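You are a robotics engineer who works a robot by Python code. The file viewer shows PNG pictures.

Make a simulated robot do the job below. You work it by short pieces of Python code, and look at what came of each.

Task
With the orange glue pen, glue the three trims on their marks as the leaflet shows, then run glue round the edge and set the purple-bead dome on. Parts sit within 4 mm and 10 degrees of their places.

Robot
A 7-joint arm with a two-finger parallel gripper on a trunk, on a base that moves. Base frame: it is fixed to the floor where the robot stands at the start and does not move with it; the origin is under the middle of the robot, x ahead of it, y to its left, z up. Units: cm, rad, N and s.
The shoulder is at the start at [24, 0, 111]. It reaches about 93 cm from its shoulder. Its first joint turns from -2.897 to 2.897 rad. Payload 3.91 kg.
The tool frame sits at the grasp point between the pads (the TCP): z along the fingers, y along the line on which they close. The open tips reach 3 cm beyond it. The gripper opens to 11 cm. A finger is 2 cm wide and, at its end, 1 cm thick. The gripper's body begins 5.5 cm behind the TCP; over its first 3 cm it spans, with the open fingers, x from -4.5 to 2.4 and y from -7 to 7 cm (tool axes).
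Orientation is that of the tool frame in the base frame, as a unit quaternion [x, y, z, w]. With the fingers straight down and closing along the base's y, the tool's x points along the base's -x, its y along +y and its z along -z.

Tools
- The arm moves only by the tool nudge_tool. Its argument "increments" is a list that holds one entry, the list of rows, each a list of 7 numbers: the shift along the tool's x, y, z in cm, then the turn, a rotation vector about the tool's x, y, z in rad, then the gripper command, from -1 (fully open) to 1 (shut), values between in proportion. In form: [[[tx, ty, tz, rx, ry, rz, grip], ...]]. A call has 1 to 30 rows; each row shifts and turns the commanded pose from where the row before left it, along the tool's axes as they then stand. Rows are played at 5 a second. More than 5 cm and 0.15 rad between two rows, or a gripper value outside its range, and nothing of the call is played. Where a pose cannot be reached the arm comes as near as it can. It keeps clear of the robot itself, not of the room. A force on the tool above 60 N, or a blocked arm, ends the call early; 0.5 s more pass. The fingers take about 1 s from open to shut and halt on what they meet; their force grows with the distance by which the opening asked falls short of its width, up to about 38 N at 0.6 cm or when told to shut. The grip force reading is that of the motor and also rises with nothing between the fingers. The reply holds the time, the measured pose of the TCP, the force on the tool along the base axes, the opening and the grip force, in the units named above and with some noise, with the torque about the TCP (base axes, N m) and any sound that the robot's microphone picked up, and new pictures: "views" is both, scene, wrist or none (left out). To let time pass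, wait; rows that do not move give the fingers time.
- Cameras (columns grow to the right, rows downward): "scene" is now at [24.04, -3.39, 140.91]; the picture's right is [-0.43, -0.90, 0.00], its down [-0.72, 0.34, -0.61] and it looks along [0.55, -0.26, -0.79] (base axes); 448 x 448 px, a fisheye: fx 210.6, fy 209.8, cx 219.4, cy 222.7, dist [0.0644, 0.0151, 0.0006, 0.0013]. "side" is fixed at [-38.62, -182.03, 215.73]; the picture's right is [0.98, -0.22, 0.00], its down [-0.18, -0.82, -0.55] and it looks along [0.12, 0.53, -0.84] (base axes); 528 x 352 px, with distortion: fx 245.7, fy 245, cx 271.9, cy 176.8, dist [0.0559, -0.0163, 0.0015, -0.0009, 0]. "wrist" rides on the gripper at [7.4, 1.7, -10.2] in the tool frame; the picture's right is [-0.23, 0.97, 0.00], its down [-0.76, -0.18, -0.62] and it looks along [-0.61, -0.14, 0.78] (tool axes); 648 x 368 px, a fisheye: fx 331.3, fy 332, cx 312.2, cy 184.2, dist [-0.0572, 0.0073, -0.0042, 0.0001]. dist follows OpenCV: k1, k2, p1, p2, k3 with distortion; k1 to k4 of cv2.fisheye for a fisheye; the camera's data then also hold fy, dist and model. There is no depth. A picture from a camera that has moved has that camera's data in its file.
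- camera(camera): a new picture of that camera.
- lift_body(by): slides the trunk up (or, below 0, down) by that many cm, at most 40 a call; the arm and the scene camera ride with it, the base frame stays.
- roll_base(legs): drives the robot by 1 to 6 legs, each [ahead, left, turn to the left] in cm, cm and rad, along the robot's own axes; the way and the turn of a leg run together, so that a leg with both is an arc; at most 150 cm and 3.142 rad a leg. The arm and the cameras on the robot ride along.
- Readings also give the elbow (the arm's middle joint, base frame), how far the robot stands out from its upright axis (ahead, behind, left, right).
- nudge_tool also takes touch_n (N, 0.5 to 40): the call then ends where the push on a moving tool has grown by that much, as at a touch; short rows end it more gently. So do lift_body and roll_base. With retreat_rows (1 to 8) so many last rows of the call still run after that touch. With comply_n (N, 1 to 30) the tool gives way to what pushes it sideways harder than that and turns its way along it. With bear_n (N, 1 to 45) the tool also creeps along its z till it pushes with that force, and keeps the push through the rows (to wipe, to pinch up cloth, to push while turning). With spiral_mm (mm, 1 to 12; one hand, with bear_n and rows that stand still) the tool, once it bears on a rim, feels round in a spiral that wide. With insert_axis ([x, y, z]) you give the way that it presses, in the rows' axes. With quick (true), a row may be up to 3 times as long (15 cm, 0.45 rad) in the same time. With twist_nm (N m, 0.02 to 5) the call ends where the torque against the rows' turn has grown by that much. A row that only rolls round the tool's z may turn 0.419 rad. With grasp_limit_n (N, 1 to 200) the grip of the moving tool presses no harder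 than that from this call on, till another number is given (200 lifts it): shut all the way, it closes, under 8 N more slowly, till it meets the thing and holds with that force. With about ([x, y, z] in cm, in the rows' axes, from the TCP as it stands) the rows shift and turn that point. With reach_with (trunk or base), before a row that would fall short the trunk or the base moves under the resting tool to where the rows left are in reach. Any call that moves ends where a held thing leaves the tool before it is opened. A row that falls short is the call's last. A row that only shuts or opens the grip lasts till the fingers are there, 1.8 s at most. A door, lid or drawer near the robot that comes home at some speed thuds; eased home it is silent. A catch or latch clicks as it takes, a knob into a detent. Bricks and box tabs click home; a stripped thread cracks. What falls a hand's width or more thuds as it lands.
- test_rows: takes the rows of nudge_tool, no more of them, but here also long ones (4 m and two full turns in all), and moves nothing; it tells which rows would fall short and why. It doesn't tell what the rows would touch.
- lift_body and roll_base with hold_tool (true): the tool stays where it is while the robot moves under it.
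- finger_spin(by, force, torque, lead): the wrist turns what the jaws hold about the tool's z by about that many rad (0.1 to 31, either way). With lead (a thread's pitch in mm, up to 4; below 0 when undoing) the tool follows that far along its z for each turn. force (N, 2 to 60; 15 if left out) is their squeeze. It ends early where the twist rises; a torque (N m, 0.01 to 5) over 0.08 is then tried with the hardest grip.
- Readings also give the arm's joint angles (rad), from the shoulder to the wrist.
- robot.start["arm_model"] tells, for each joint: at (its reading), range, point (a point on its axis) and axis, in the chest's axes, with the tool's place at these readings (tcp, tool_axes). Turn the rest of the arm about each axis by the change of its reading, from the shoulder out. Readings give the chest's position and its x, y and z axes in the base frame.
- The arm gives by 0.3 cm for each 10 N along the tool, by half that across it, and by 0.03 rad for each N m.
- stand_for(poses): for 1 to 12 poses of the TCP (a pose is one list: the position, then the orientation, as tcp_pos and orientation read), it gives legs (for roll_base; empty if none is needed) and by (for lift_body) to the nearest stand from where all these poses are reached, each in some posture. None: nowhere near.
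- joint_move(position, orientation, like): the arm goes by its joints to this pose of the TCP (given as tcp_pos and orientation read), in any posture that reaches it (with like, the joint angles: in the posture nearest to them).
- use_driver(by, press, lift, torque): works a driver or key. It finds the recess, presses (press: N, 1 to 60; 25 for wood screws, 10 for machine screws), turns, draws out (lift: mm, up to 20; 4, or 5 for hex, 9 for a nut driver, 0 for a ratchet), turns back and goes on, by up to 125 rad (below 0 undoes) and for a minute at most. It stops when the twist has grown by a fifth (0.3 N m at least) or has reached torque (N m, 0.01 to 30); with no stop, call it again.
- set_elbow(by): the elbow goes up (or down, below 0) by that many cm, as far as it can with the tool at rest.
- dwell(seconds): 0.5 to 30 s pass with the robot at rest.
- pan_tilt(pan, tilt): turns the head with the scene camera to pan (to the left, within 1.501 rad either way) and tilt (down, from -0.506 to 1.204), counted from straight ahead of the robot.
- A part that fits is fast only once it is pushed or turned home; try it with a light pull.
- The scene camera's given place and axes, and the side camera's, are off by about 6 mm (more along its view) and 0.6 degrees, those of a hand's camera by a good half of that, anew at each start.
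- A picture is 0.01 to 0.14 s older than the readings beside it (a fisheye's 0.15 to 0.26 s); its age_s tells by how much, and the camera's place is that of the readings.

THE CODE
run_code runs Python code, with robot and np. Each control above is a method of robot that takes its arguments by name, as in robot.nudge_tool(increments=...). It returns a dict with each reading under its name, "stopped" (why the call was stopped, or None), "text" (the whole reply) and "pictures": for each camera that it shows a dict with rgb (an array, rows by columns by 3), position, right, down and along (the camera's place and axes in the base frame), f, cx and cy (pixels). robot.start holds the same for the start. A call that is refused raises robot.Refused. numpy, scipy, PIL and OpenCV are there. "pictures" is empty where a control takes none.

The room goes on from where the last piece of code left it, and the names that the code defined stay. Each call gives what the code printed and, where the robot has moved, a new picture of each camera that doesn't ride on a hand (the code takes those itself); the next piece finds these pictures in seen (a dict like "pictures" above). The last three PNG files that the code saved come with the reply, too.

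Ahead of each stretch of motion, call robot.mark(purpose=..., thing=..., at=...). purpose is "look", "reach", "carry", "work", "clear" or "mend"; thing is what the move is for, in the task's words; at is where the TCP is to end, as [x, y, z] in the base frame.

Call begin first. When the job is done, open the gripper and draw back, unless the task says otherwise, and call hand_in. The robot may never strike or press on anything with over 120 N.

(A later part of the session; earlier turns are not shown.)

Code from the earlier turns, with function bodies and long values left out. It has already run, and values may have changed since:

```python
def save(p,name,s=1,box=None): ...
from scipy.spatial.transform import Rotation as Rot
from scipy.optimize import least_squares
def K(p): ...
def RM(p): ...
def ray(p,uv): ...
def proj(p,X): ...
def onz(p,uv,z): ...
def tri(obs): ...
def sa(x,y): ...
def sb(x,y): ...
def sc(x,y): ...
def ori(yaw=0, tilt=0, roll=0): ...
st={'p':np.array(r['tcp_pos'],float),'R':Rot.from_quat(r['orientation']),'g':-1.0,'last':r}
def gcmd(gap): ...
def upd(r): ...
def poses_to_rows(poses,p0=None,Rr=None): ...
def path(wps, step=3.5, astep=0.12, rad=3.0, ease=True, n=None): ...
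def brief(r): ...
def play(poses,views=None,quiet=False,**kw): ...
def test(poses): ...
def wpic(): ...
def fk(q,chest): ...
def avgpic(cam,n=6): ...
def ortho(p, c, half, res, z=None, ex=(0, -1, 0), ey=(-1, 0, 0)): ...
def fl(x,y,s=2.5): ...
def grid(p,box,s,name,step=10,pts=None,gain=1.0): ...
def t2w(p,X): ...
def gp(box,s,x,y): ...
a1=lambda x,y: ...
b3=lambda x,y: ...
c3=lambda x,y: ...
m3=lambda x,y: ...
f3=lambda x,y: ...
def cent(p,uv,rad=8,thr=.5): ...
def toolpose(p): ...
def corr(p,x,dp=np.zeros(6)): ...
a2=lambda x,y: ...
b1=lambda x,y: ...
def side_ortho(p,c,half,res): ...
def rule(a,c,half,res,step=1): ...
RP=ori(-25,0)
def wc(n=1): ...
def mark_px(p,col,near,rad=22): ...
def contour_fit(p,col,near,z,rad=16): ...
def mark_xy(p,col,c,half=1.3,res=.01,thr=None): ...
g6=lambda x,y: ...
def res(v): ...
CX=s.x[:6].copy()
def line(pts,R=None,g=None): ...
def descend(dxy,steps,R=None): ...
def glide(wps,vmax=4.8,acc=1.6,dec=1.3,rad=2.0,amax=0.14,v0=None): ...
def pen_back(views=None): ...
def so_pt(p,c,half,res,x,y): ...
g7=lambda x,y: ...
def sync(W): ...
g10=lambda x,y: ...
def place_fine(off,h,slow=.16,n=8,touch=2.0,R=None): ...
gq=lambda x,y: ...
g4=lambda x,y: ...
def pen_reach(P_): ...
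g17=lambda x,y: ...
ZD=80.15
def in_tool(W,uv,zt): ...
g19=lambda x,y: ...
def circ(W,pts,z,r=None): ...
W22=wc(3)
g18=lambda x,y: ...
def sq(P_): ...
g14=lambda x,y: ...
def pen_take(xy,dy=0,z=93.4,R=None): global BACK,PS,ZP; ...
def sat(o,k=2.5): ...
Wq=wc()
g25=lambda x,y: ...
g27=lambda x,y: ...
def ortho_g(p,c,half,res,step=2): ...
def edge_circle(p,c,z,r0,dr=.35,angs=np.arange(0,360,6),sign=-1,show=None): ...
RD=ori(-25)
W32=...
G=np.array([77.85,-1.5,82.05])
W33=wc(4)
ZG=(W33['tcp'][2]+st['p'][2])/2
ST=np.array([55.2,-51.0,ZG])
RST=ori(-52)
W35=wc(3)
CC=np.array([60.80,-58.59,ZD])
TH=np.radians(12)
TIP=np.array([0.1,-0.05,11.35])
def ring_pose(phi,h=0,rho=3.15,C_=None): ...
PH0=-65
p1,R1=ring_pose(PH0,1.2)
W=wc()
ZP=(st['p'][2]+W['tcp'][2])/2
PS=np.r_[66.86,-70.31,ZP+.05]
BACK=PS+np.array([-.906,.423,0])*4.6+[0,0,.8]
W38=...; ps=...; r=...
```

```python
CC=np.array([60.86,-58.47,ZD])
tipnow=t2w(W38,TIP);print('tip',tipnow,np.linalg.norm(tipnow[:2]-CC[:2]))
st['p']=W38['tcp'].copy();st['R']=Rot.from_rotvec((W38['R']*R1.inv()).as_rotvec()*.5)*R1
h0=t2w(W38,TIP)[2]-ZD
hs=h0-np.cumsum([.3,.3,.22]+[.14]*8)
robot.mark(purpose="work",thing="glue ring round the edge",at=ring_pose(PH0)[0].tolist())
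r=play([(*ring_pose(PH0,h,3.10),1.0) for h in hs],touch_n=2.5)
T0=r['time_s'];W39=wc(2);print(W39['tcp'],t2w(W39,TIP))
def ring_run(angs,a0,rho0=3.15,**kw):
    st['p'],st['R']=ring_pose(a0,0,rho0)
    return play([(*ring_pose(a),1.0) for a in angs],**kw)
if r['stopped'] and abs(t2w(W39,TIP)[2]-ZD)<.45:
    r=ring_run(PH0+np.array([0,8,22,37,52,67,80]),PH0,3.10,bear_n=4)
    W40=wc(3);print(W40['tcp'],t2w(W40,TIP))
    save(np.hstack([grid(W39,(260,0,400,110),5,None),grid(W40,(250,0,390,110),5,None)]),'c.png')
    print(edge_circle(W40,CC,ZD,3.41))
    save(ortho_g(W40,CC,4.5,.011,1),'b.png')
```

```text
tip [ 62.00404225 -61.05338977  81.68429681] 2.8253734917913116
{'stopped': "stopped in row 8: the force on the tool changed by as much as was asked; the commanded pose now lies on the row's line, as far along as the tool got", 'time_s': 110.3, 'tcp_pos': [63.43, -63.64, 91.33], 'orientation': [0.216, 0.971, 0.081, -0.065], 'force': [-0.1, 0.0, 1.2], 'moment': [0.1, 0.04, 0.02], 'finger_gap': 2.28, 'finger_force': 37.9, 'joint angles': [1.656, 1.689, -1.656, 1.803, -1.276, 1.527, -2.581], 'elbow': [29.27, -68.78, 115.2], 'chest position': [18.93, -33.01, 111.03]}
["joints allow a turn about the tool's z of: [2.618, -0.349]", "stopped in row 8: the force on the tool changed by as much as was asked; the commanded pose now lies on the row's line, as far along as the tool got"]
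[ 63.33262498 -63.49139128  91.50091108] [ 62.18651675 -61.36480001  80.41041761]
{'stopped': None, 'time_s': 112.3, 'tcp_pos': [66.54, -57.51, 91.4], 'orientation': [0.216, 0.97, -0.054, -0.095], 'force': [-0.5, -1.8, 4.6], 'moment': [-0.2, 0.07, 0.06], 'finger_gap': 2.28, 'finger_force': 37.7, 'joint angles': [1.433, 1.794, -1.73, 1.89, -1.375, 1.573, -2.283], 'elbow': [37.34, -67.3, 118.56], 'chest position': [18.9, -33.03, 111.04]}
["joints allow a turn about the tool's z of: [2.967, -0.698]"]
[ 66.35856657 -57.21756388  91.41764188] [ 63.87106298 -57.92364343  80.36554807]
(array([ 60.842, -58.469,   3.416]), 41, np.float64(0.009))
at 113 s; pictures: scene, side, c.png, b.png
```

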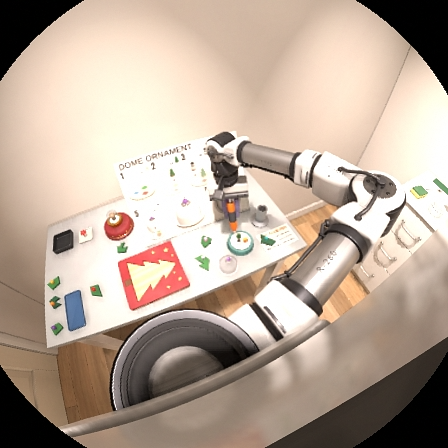

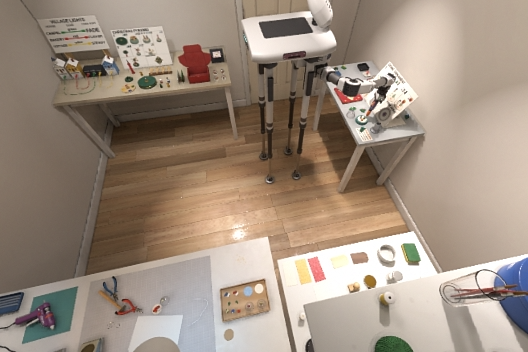

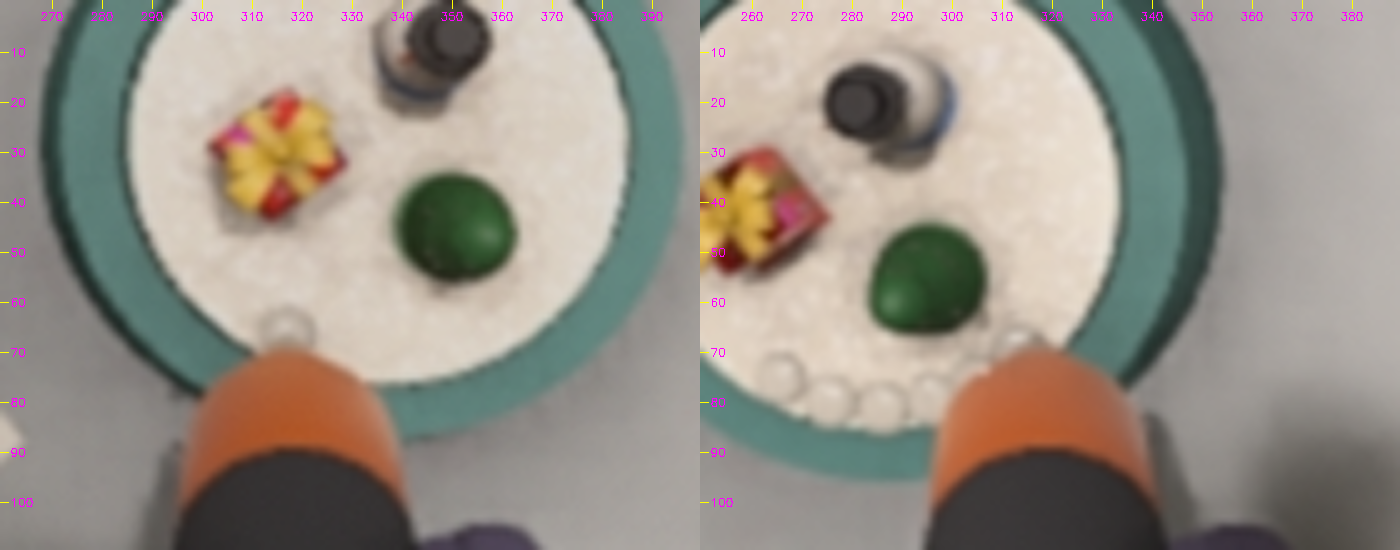

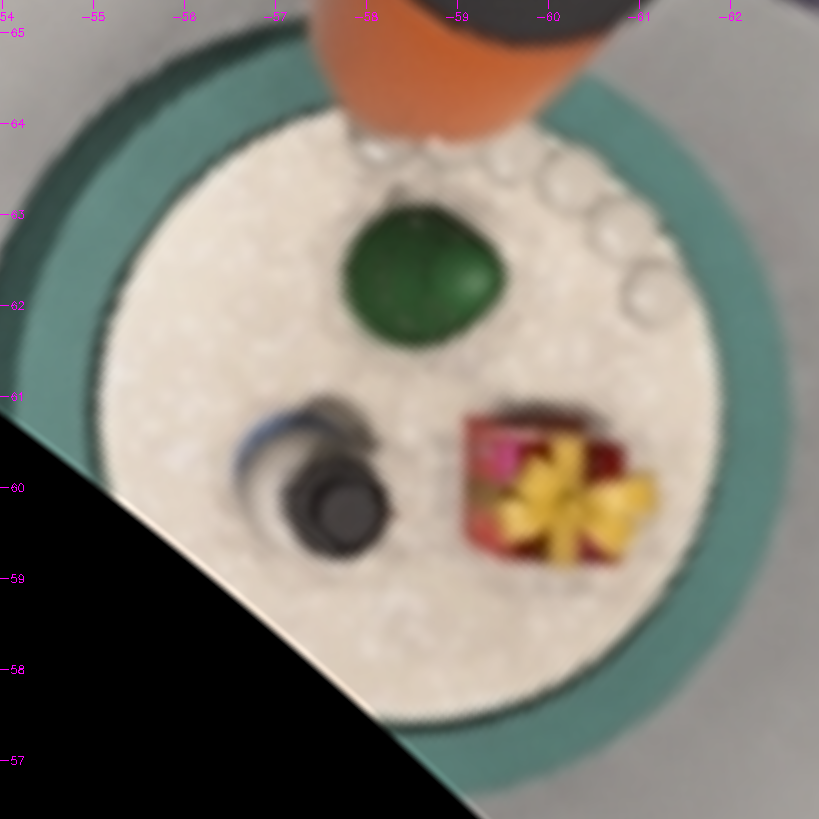

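```python
a=np.r_[90,np.linspace(105,354,17),364]
r=ring_run(PH0+a,PH0+80,3.15,bear_n=4)
W41=wc(3);print(W41['tcp'],t2w(W41,TIP))
ec=edge_circle(W41,CC,ZD,3.41);print(ec)
save(ortho_g(W41,CC,4.5,.01,1),'b.png')
```

```text
{'stopped': None, 'time_s': 120.2, 'tcp_pos': [63.86, -63.48, 91.44], 'orientation': [0.215, 0.971, 0.078, -0.074], 'force': [-1.3, 0.3, 7.1], 'moment': [0.16, 0.19, 0.02], 'finger_gap': 2.28, 'finger_force': 38.2, 'joint angles': [1.63, 1.737, -1.698, 1.787, -1.237, 1.499, -2.592], 'elbow': [29.99, -68.67, 116.28], 'chest position': [18.91, -33.0, 111.04]}
["joints allow a turn about the tool's z of: [2.094, -0.349]"]
[ 63.75881216 -63.3986479   91.40674429] [ 62.39775066 -61.3429903   80.32717826]
(array([ 61.262, -58.417,   3.396]), 19, np.float64(0.017))
at 120 s; pictures: scene, side, b.png
```

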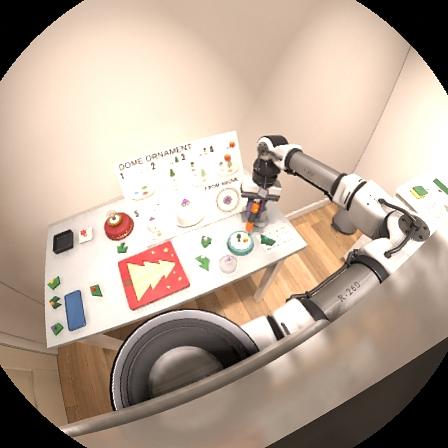

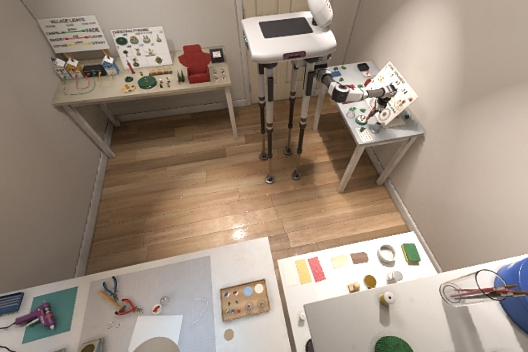

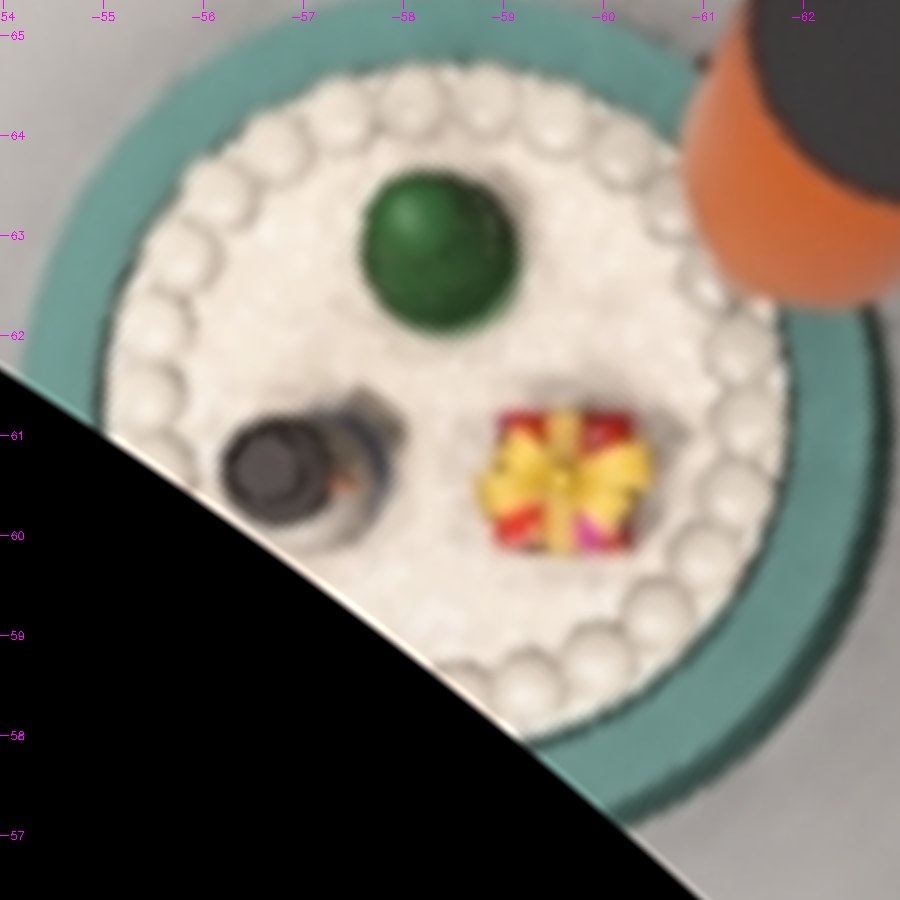

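```python
st['p'],st['R']=ring_pose(PH0+364);keep=(st['p'].copy(),st['R'])
ring=[(*ring_pose(PH0+a),1.0) for a in (374,390,407,424,440)]
st['p'],st['R']=ring[-1][0],ring[-1][1]
up=st['p']+[0.5,0,6.9]
ps=ring+glide([(up,st['R'],None,2.2),([PS[0],PS[1],98.3],RP,None,1.5),(PS,RP,None)],vmax=4.2,acc=2.0,dec=1.4)+[(PS,RP,gcmd(4.2))]
st['p'],st['R']=keep
robot.mark(purpose="work",thing="glue ring round the edge, then the pen to its stand",at=PS.tolist())
n1=len(ps);r=play(ps,views='wrist');Wq=corr(r['pictures']['wrist'],CX)
if not r['stopped'] and r['finger_gap']>3.2:
    RD=ori(-30);G=np.array([55.15,-51.05,82.15])
    robot.mark(purpose="reach",thing="purple-bead dome",at=G.tolist())
    ps=glide([(BACK,RP,None,2.0),([G[0],G[1],90.2],RD,gcmd(7.6),2.0),(G,RD,None)],vmax=4.8,acc=1.9,dec=1.3)+[(G,RD,gcmd(5.4))]
    n2=len(ps);r=play(ps,views='wrist');W42=corr(r['pictures']['wrist'],CX)
    if not r['stopped'] and 5.3<r['finger_gap']<5.9 and r['finger_force']>3:
        robot.mark(purpose="carry",thing="purple-bead dome",at=[60.85,-58.55,84.2])
        p=st['p']
        ps=glide([([p[0],p[1],88.4],None,None,1.3),([60.85,-58.55,88.4],RD,None,1.2),([60.85,-58.55,86.6],RD,None)],vmax=4.0,acc=1.9,dec=1.1)
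        r=play(ps);print(n1,n2,len(ps))
        W43=wc(2);print(W43['tcp'])
        grid(W43,(220,10,420,210),5,'c.png')
    grid(W42,(220,10,420,210),4,'b.png')
grid(Wq,(200,10,440,270),3,'a.png')
```

```text
{'stopped': None, 'time_s': 123.7, 'tcp_pos': [66.8, -70.73, 91.13], 'orientation': [0.217, 0.976, 0.002, -0.001], 'force': [0.0, 0.4, -0.1], 'moment': [0.0, 0.0, 0.02], 'finger_gap': 4.21, 'finger_force': 0.0, 'joint angles': [1.607, 1.733, -1.705, 1.667, -1.417, 1.424, -2.665], 'elbow': [31.2, -68.69, 116.38], 'chest position': [18.93, -33.01, 111.04]}
["joints allow a turn about the tool's z of: [3.665, -0.349]"]
{'stopped': None, 'time_s': 127.5, 'tcp_pos': [55.41, -50.91, 81.96], 'orientation': [0.261, 0.965, -0.003, -0.001], 'force': [-0.1, 0.3, -0.3], 'moment': [-0.02, 0.05, -0.03], 'finger_gap': 5.57, 'finger_force': 9.0, 'joint angles': [1.719, 1.719, -1.927, 2.384, -1.731, 1.225, -1.946], 'elbow': [26.94, -68.44, 115.47], 'chest position': [18.89, -32.92, 111.27]}
["joints allow a turn about the tool's z of: [5.236, -1.047]"]
{'stopped': None, 'time_s': 129.3, 'tcp_pos': [60.82, -58.64, 86.63], 'orientation': [0.257, 0.966, 0.002, -0.001], 'force': [0.3, 0.2, 0.1], 'moment': [0.0, -0.01, -0.02], 'finger_gap': 5.58, 'finger_force': 9.1, 'joint angles': [1.707, 1.759, -1.787, 2.122, -1.517, 1.288, -2.236], 'elbow': [27.46, -68.69, 117.23], 'chest position': [18.94, -32.96, 110.93]}
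["joints allow a turn about the tool's z of: [5.236, -0.698]"]
15 11 7
[ 60.71156259 -58.50719392  86.80436869]
at 129 s; pictures: scene, side, c.png, b.png, a.png
```

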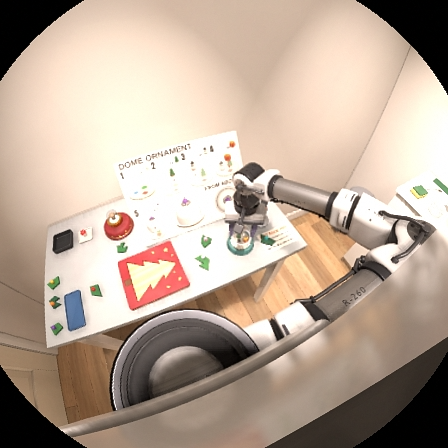

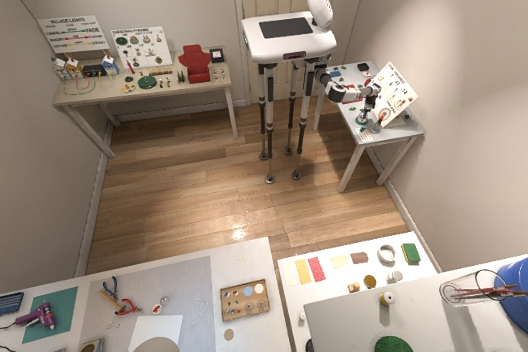

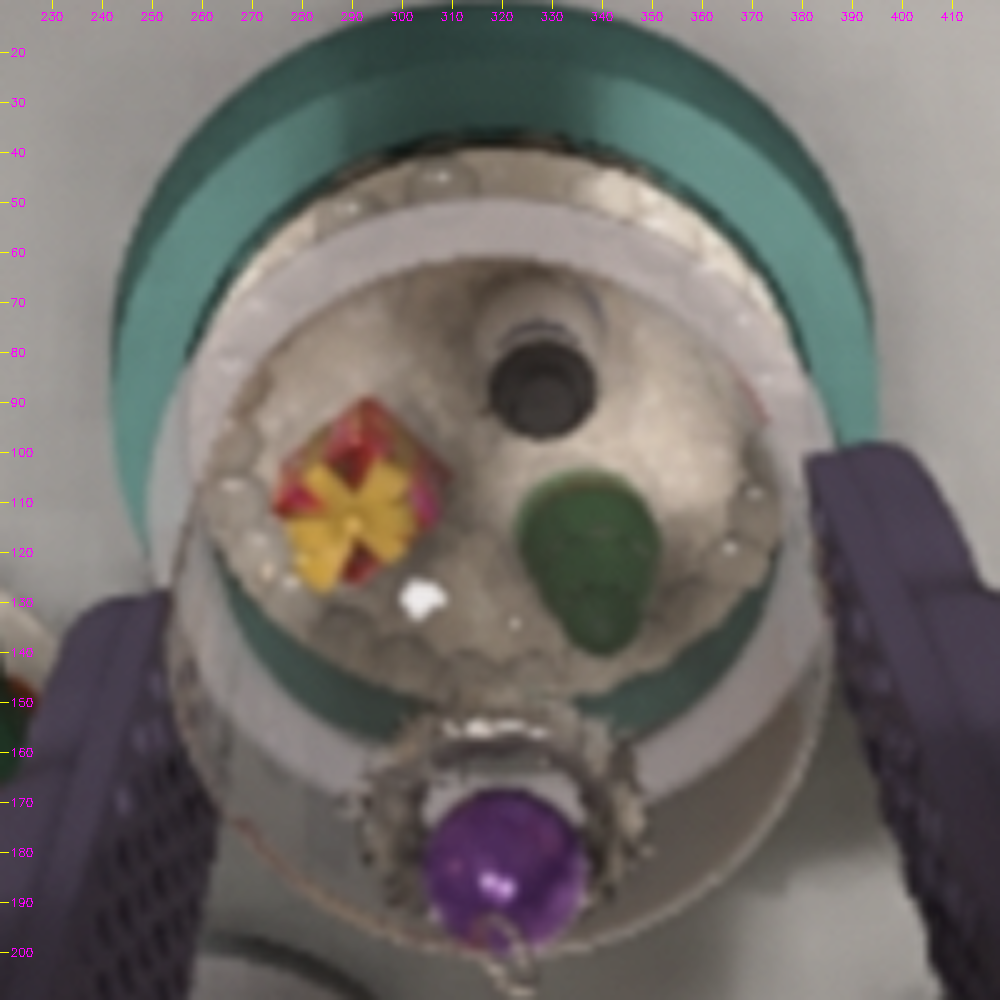

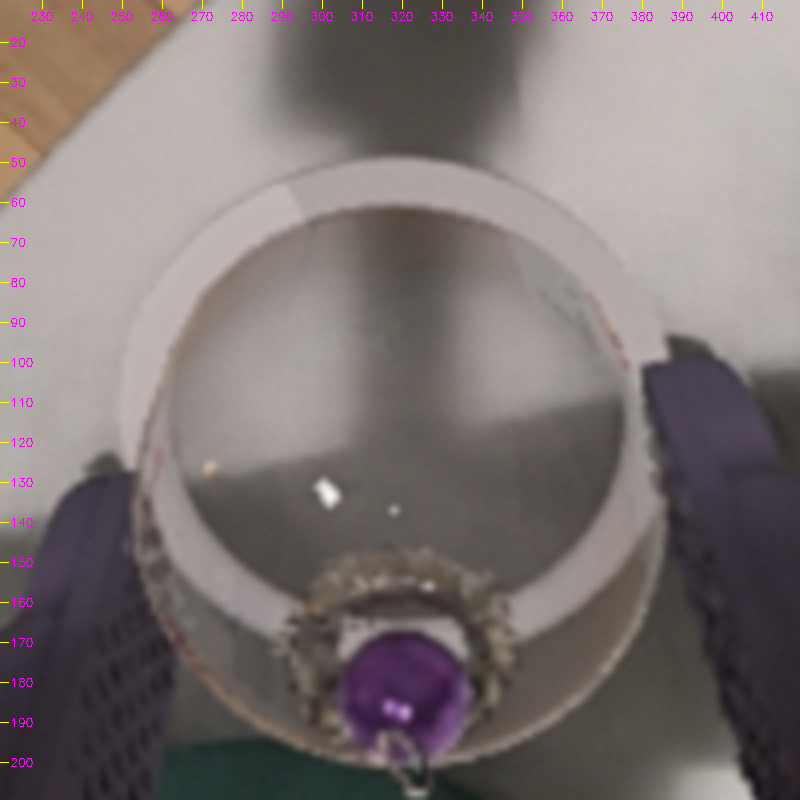

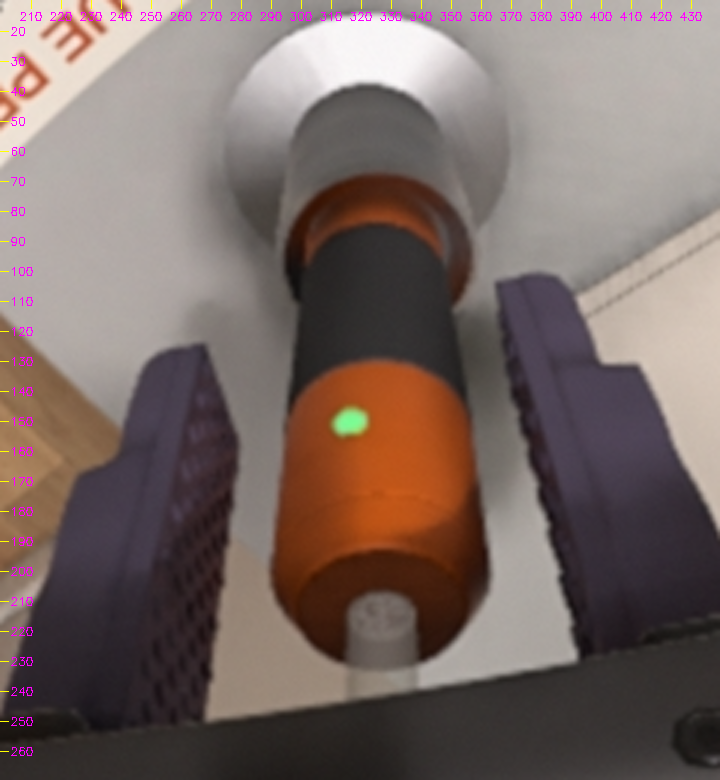

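```python
g43=lambda x,y:gp((220,10),5,x,y);g42=lambda x,y:gp((220,10),4,x,y)
def fitc(P_,r=None):
    P_=np.array(P_)[:,:2]
    f=least_squares(lambda c:np.linalg.norm(P_-c[:2],axis=1)-c[2],np.r_[P_.mean(0),3]);return f.x
fi=fitc([in_tool(W43,g42(*a),3.85) for a in [(398,205),(169,410),(626,400),(305,221),(194,510),(280,595),(520,590),(600,500)]])
hb=edge_circle(W43,[60.8,-58.55],78.15,4.7,dr=.6,angs=np.arange(60,235,5),sign=1)[0]
hb0=edge_circle(W22,[60.8,-58.55],78.15,4.7,dr=.6,angs=np.arange(60,235,5),sign=1)[0];d0=edge_circle(W22,[60.85,-58.6],ZD,3.42)[0]
dc=circ(W43,[g43(500,148),g43(194,360),g43(804,360),g43(300,214),g43(690,205)],ZD,3.41)
foot=t2w(W43,[fi[0],fi[1],3.85]);off1=dc[0][:2]-foot[:2];off2=hb[:2]-hb0[:2]+d0[:2]-foot[:2]
rough=W43['R'].apply([-.22,.04,0])[:2]
print(fi,hb,hb0,d0,dc,off1,off2,rough)
off=np.median([off1,off2,rough],0)
if np.linalg.norm(off-rough)>.2: off=rough
print(off)
sync(W43)
p=st['p'];pts=[p+np.r_[off*f,-d] for f,d in [(.7,.5),(1,1.0),(1,1.5),(1,1.95),(1,2.3),(1,2.55),(1,2.73),(1,2.9),(1,3.05),(1,3.2)]]
r=play(line(pts),touch_n=2.5)
W44=wc(2);print(W44['tcp'])
if r['stopped'] and st['p'][2]<84.4:
    p=st['p']+[0,0,-.17];r=play(line([p,p,p,p]))
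W45=wc(3);print(W45['tcp'])
grid(W45,(220,10,420,210),5,'c.png')
```

```text
[0.18514619 0.01922611 2.74460045] [ 60.751 -58.465   4.667] [ 60.916 -58.558   4.729] [ 60.902 -58.63    3.452] (array([ 60.818, -58.484,   3.41 ]), np.float64(0.062)) [ 0.26672838 -0.10219531] [ 0.18572838 -0.15519531] [ 0.21105066 -0.07387122]
[ 0.21105066 -0.10219531]
{'stopped': "stopped in row 8: the force on the tool changed by as much as was asked; the commanded pose now lies on the row's line, as far along as the tool got", 'time_s': 131.4, 'tcp_pos': [61.08, -58.78, 84.15], 'orientation': [0.257, 0.966, 0.002, -0.001], 'force': [-0.3, 0.0, 0.0], 'moment': [-0.03, 0.0, 0.01], 'finger_gap': 5.58, 'finger_force': 8.7, 'joint angles': [1.688, 1.726, -1.841, 2.105, -1.569, 1.26, -2.225], 'elbow': [28.17, -69.1, 115.63], 'chest position': [18.93, -32.96, 110.93]}
["joints allow a turn about the tool's z of: [5.236, -0.698]", "stopped in row 8: the force on the tool changed by as much as was asked; the commanded pose now lies on the row's line, as far along as the tool got"]
[ 61.0672092  -58.55181388  84.17927779]
{'stopped': None, 'time_s': 132.2, 'tcp_pos': [61.08, -58.78, 84.15], 'orientation': [0.257, 0.966, 0.002, 0.0], 'force': [2.1, -1.0, 2.1], 'moment': [-0.01, 0.0, -0.05], 'finger_gap': 5.58, 'finger_force': 8.7, 'joint angles': [1.688, 1.726, -1.841, 2.107, -1.571, 1.258, -2.225], 'elbow': [28.17, -69.1, 115.63], 'chest position': [18.93, -32.96, 110.93]}
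['mean force: [2.14, -0.98, 2.55]', "joints allow a turn about the tool's z of: [5.236, -0.698]"]
[ 61.06151877 -58.54821091  84.17027253]
at 132 s; pictures: scene, side, c.png
```

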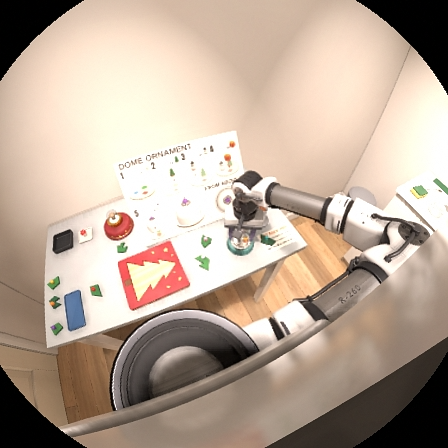

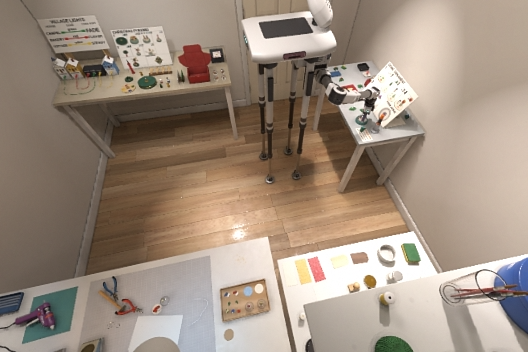

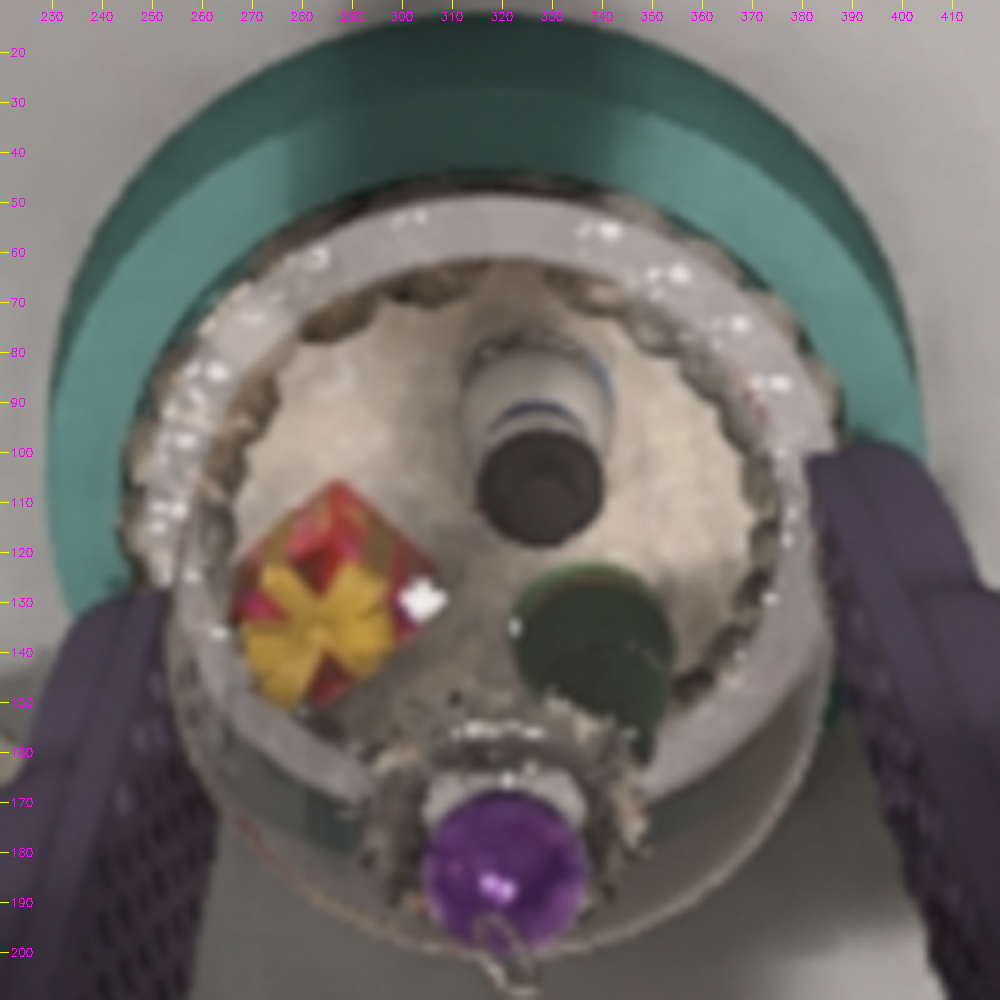

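```python
robot.mark(purpose="clear",thing="purple-bead dome",at=[58.5,-57.3,98])
p=st['p']+[0,0,.08];g_=gcmd(7.8)
first=[(p,st['R'],g_)]*2
keep=(st['p'].copy(),st['g']);st['p']=p;st['g']=g_
ps=first+glide([(p+[0,0,7],None,None,2.5),([58.5,-57.3,98],None,-1.0)],vmax=3.0,acc=1.0,dec=1.0)
st['p'],st['g']=keep
r=play(ps)
r=robot.dwell(seconds=12);upd(r);brief(r)
W46=wc(10)
ec=edge_circle(W46,[60.8,-58.55],78.15,4.7,dr=.6,angs=np.arange(70,235,5),sign=1);print(ec)
grid(W46,(250,10,390,140),8,'c.png')
save(W46['rgb'][::-1,::-1],'a.png',2)
S9=avgpic('scene');grid(S9,(40,125,320,350),4,'b.png',step=0)
```

```text
{'stopped': None, 'time_s': 135.0, 'tcp_pos': [58.41, -57.21, 97.87], 'orientation': [0.257, 0.966, 0.001, 0.0], 'force': [-0.1, -0.1, -0.1], 'moment': [0.04, 0.04, -0.04], 'finger_gap': 10.75, 'finger_force': 0.1, 'joint angles': [1.824, 1.904, -1.522, 2.203, -1.271, 1.414, -2.258], 'elbow': [24.07, -66.71, 123.02], 'chest position': [18.93, -32.95, 110.93]}
["joints allow a turn about the tool's z of: [0.349, -0.698]"]
{'stopped': None, 'time_s': 147.0, 'tcp_pos': [58.43, -57.22, 97.83], 'orientation': [0.257, 0.966, 0.001, 0.0], 'force': [0.4, 0.0, -0.3], 'moment': [-0.02, 0.0, 0.0], 'finger_gap': 10.75, 'finger_force': 0.1, 'joint angles': [1.824, 1.902, -1.522, 2.203, -1.271, 1.414, -2.258], 'elbow': [24.07, -66.71, 123.02], 'chest position': [18.93, -32.96, 110.93]}
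['mean force: [0.0, -0.02, 0.0]']
(array([ 60.834, -58.406,   4.653]), 33, np.float64(0.017))
at 147 s; pictures: scene, side, c.png, a.png, b.png
```

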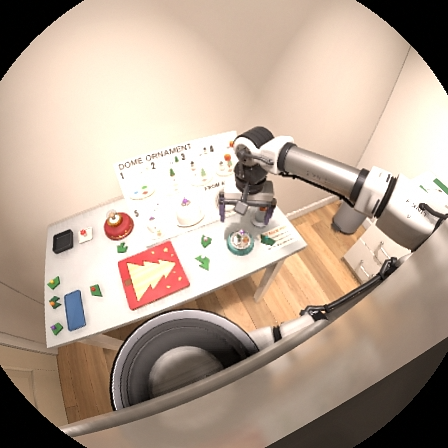

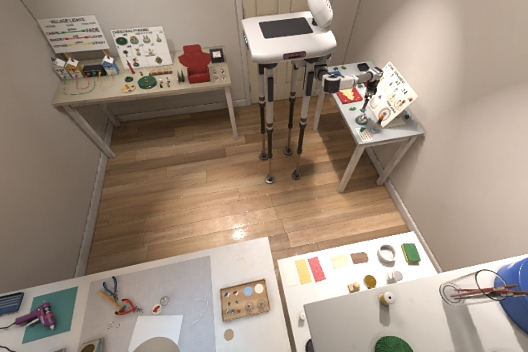

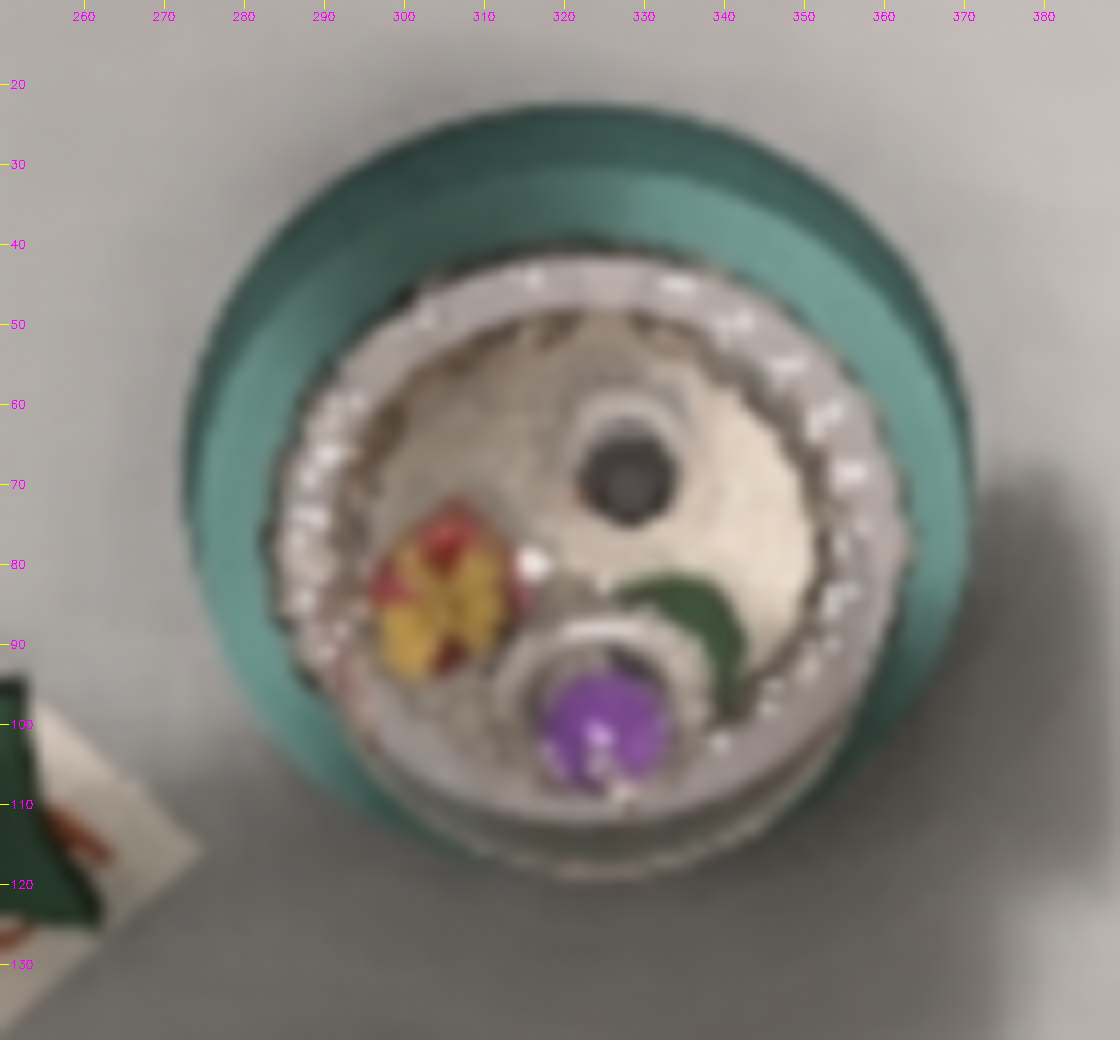

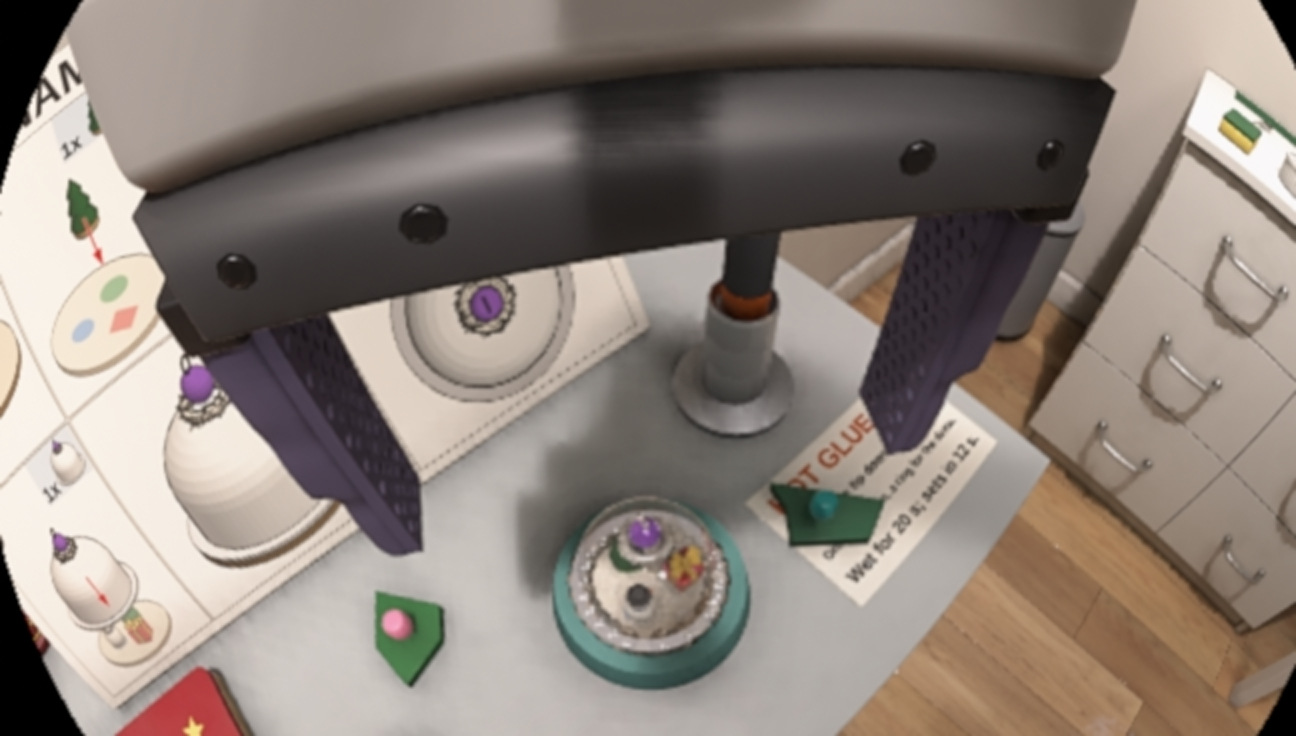

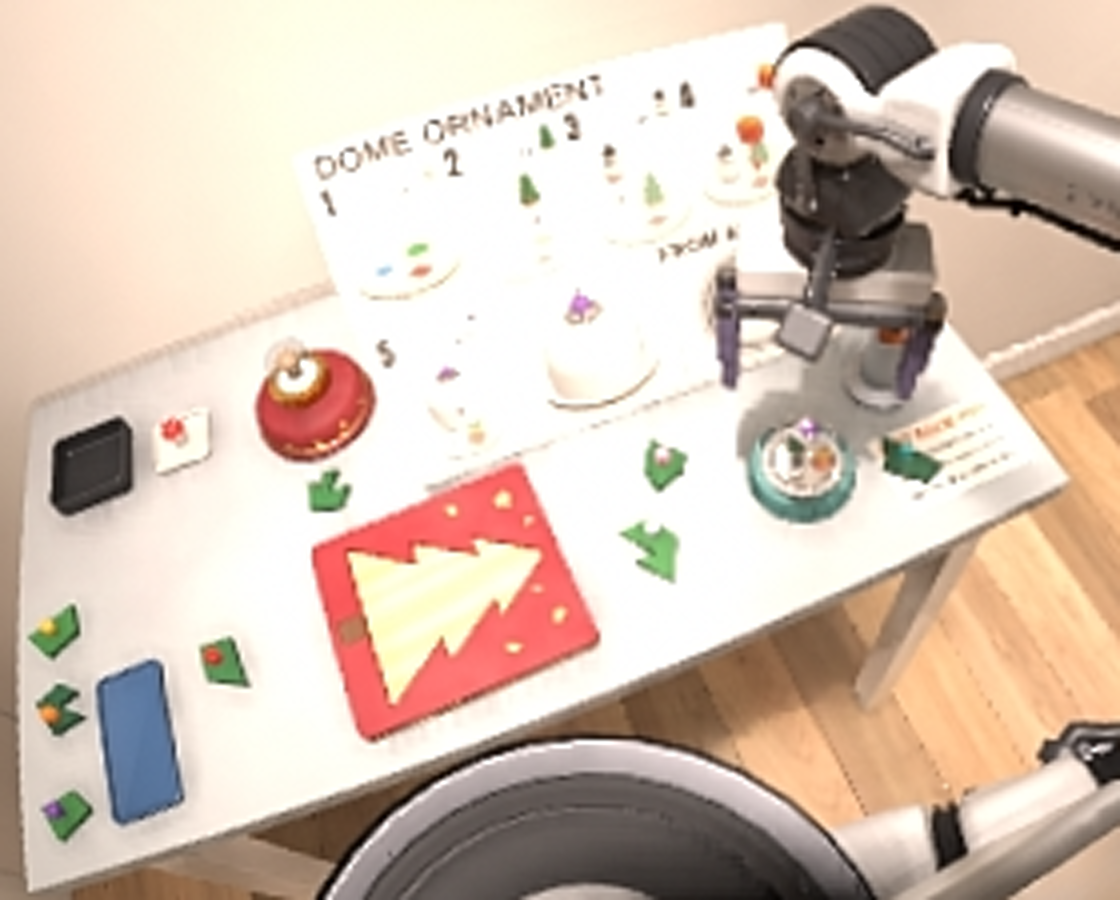

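Request:
hand_in()

```text
Handed in.
```

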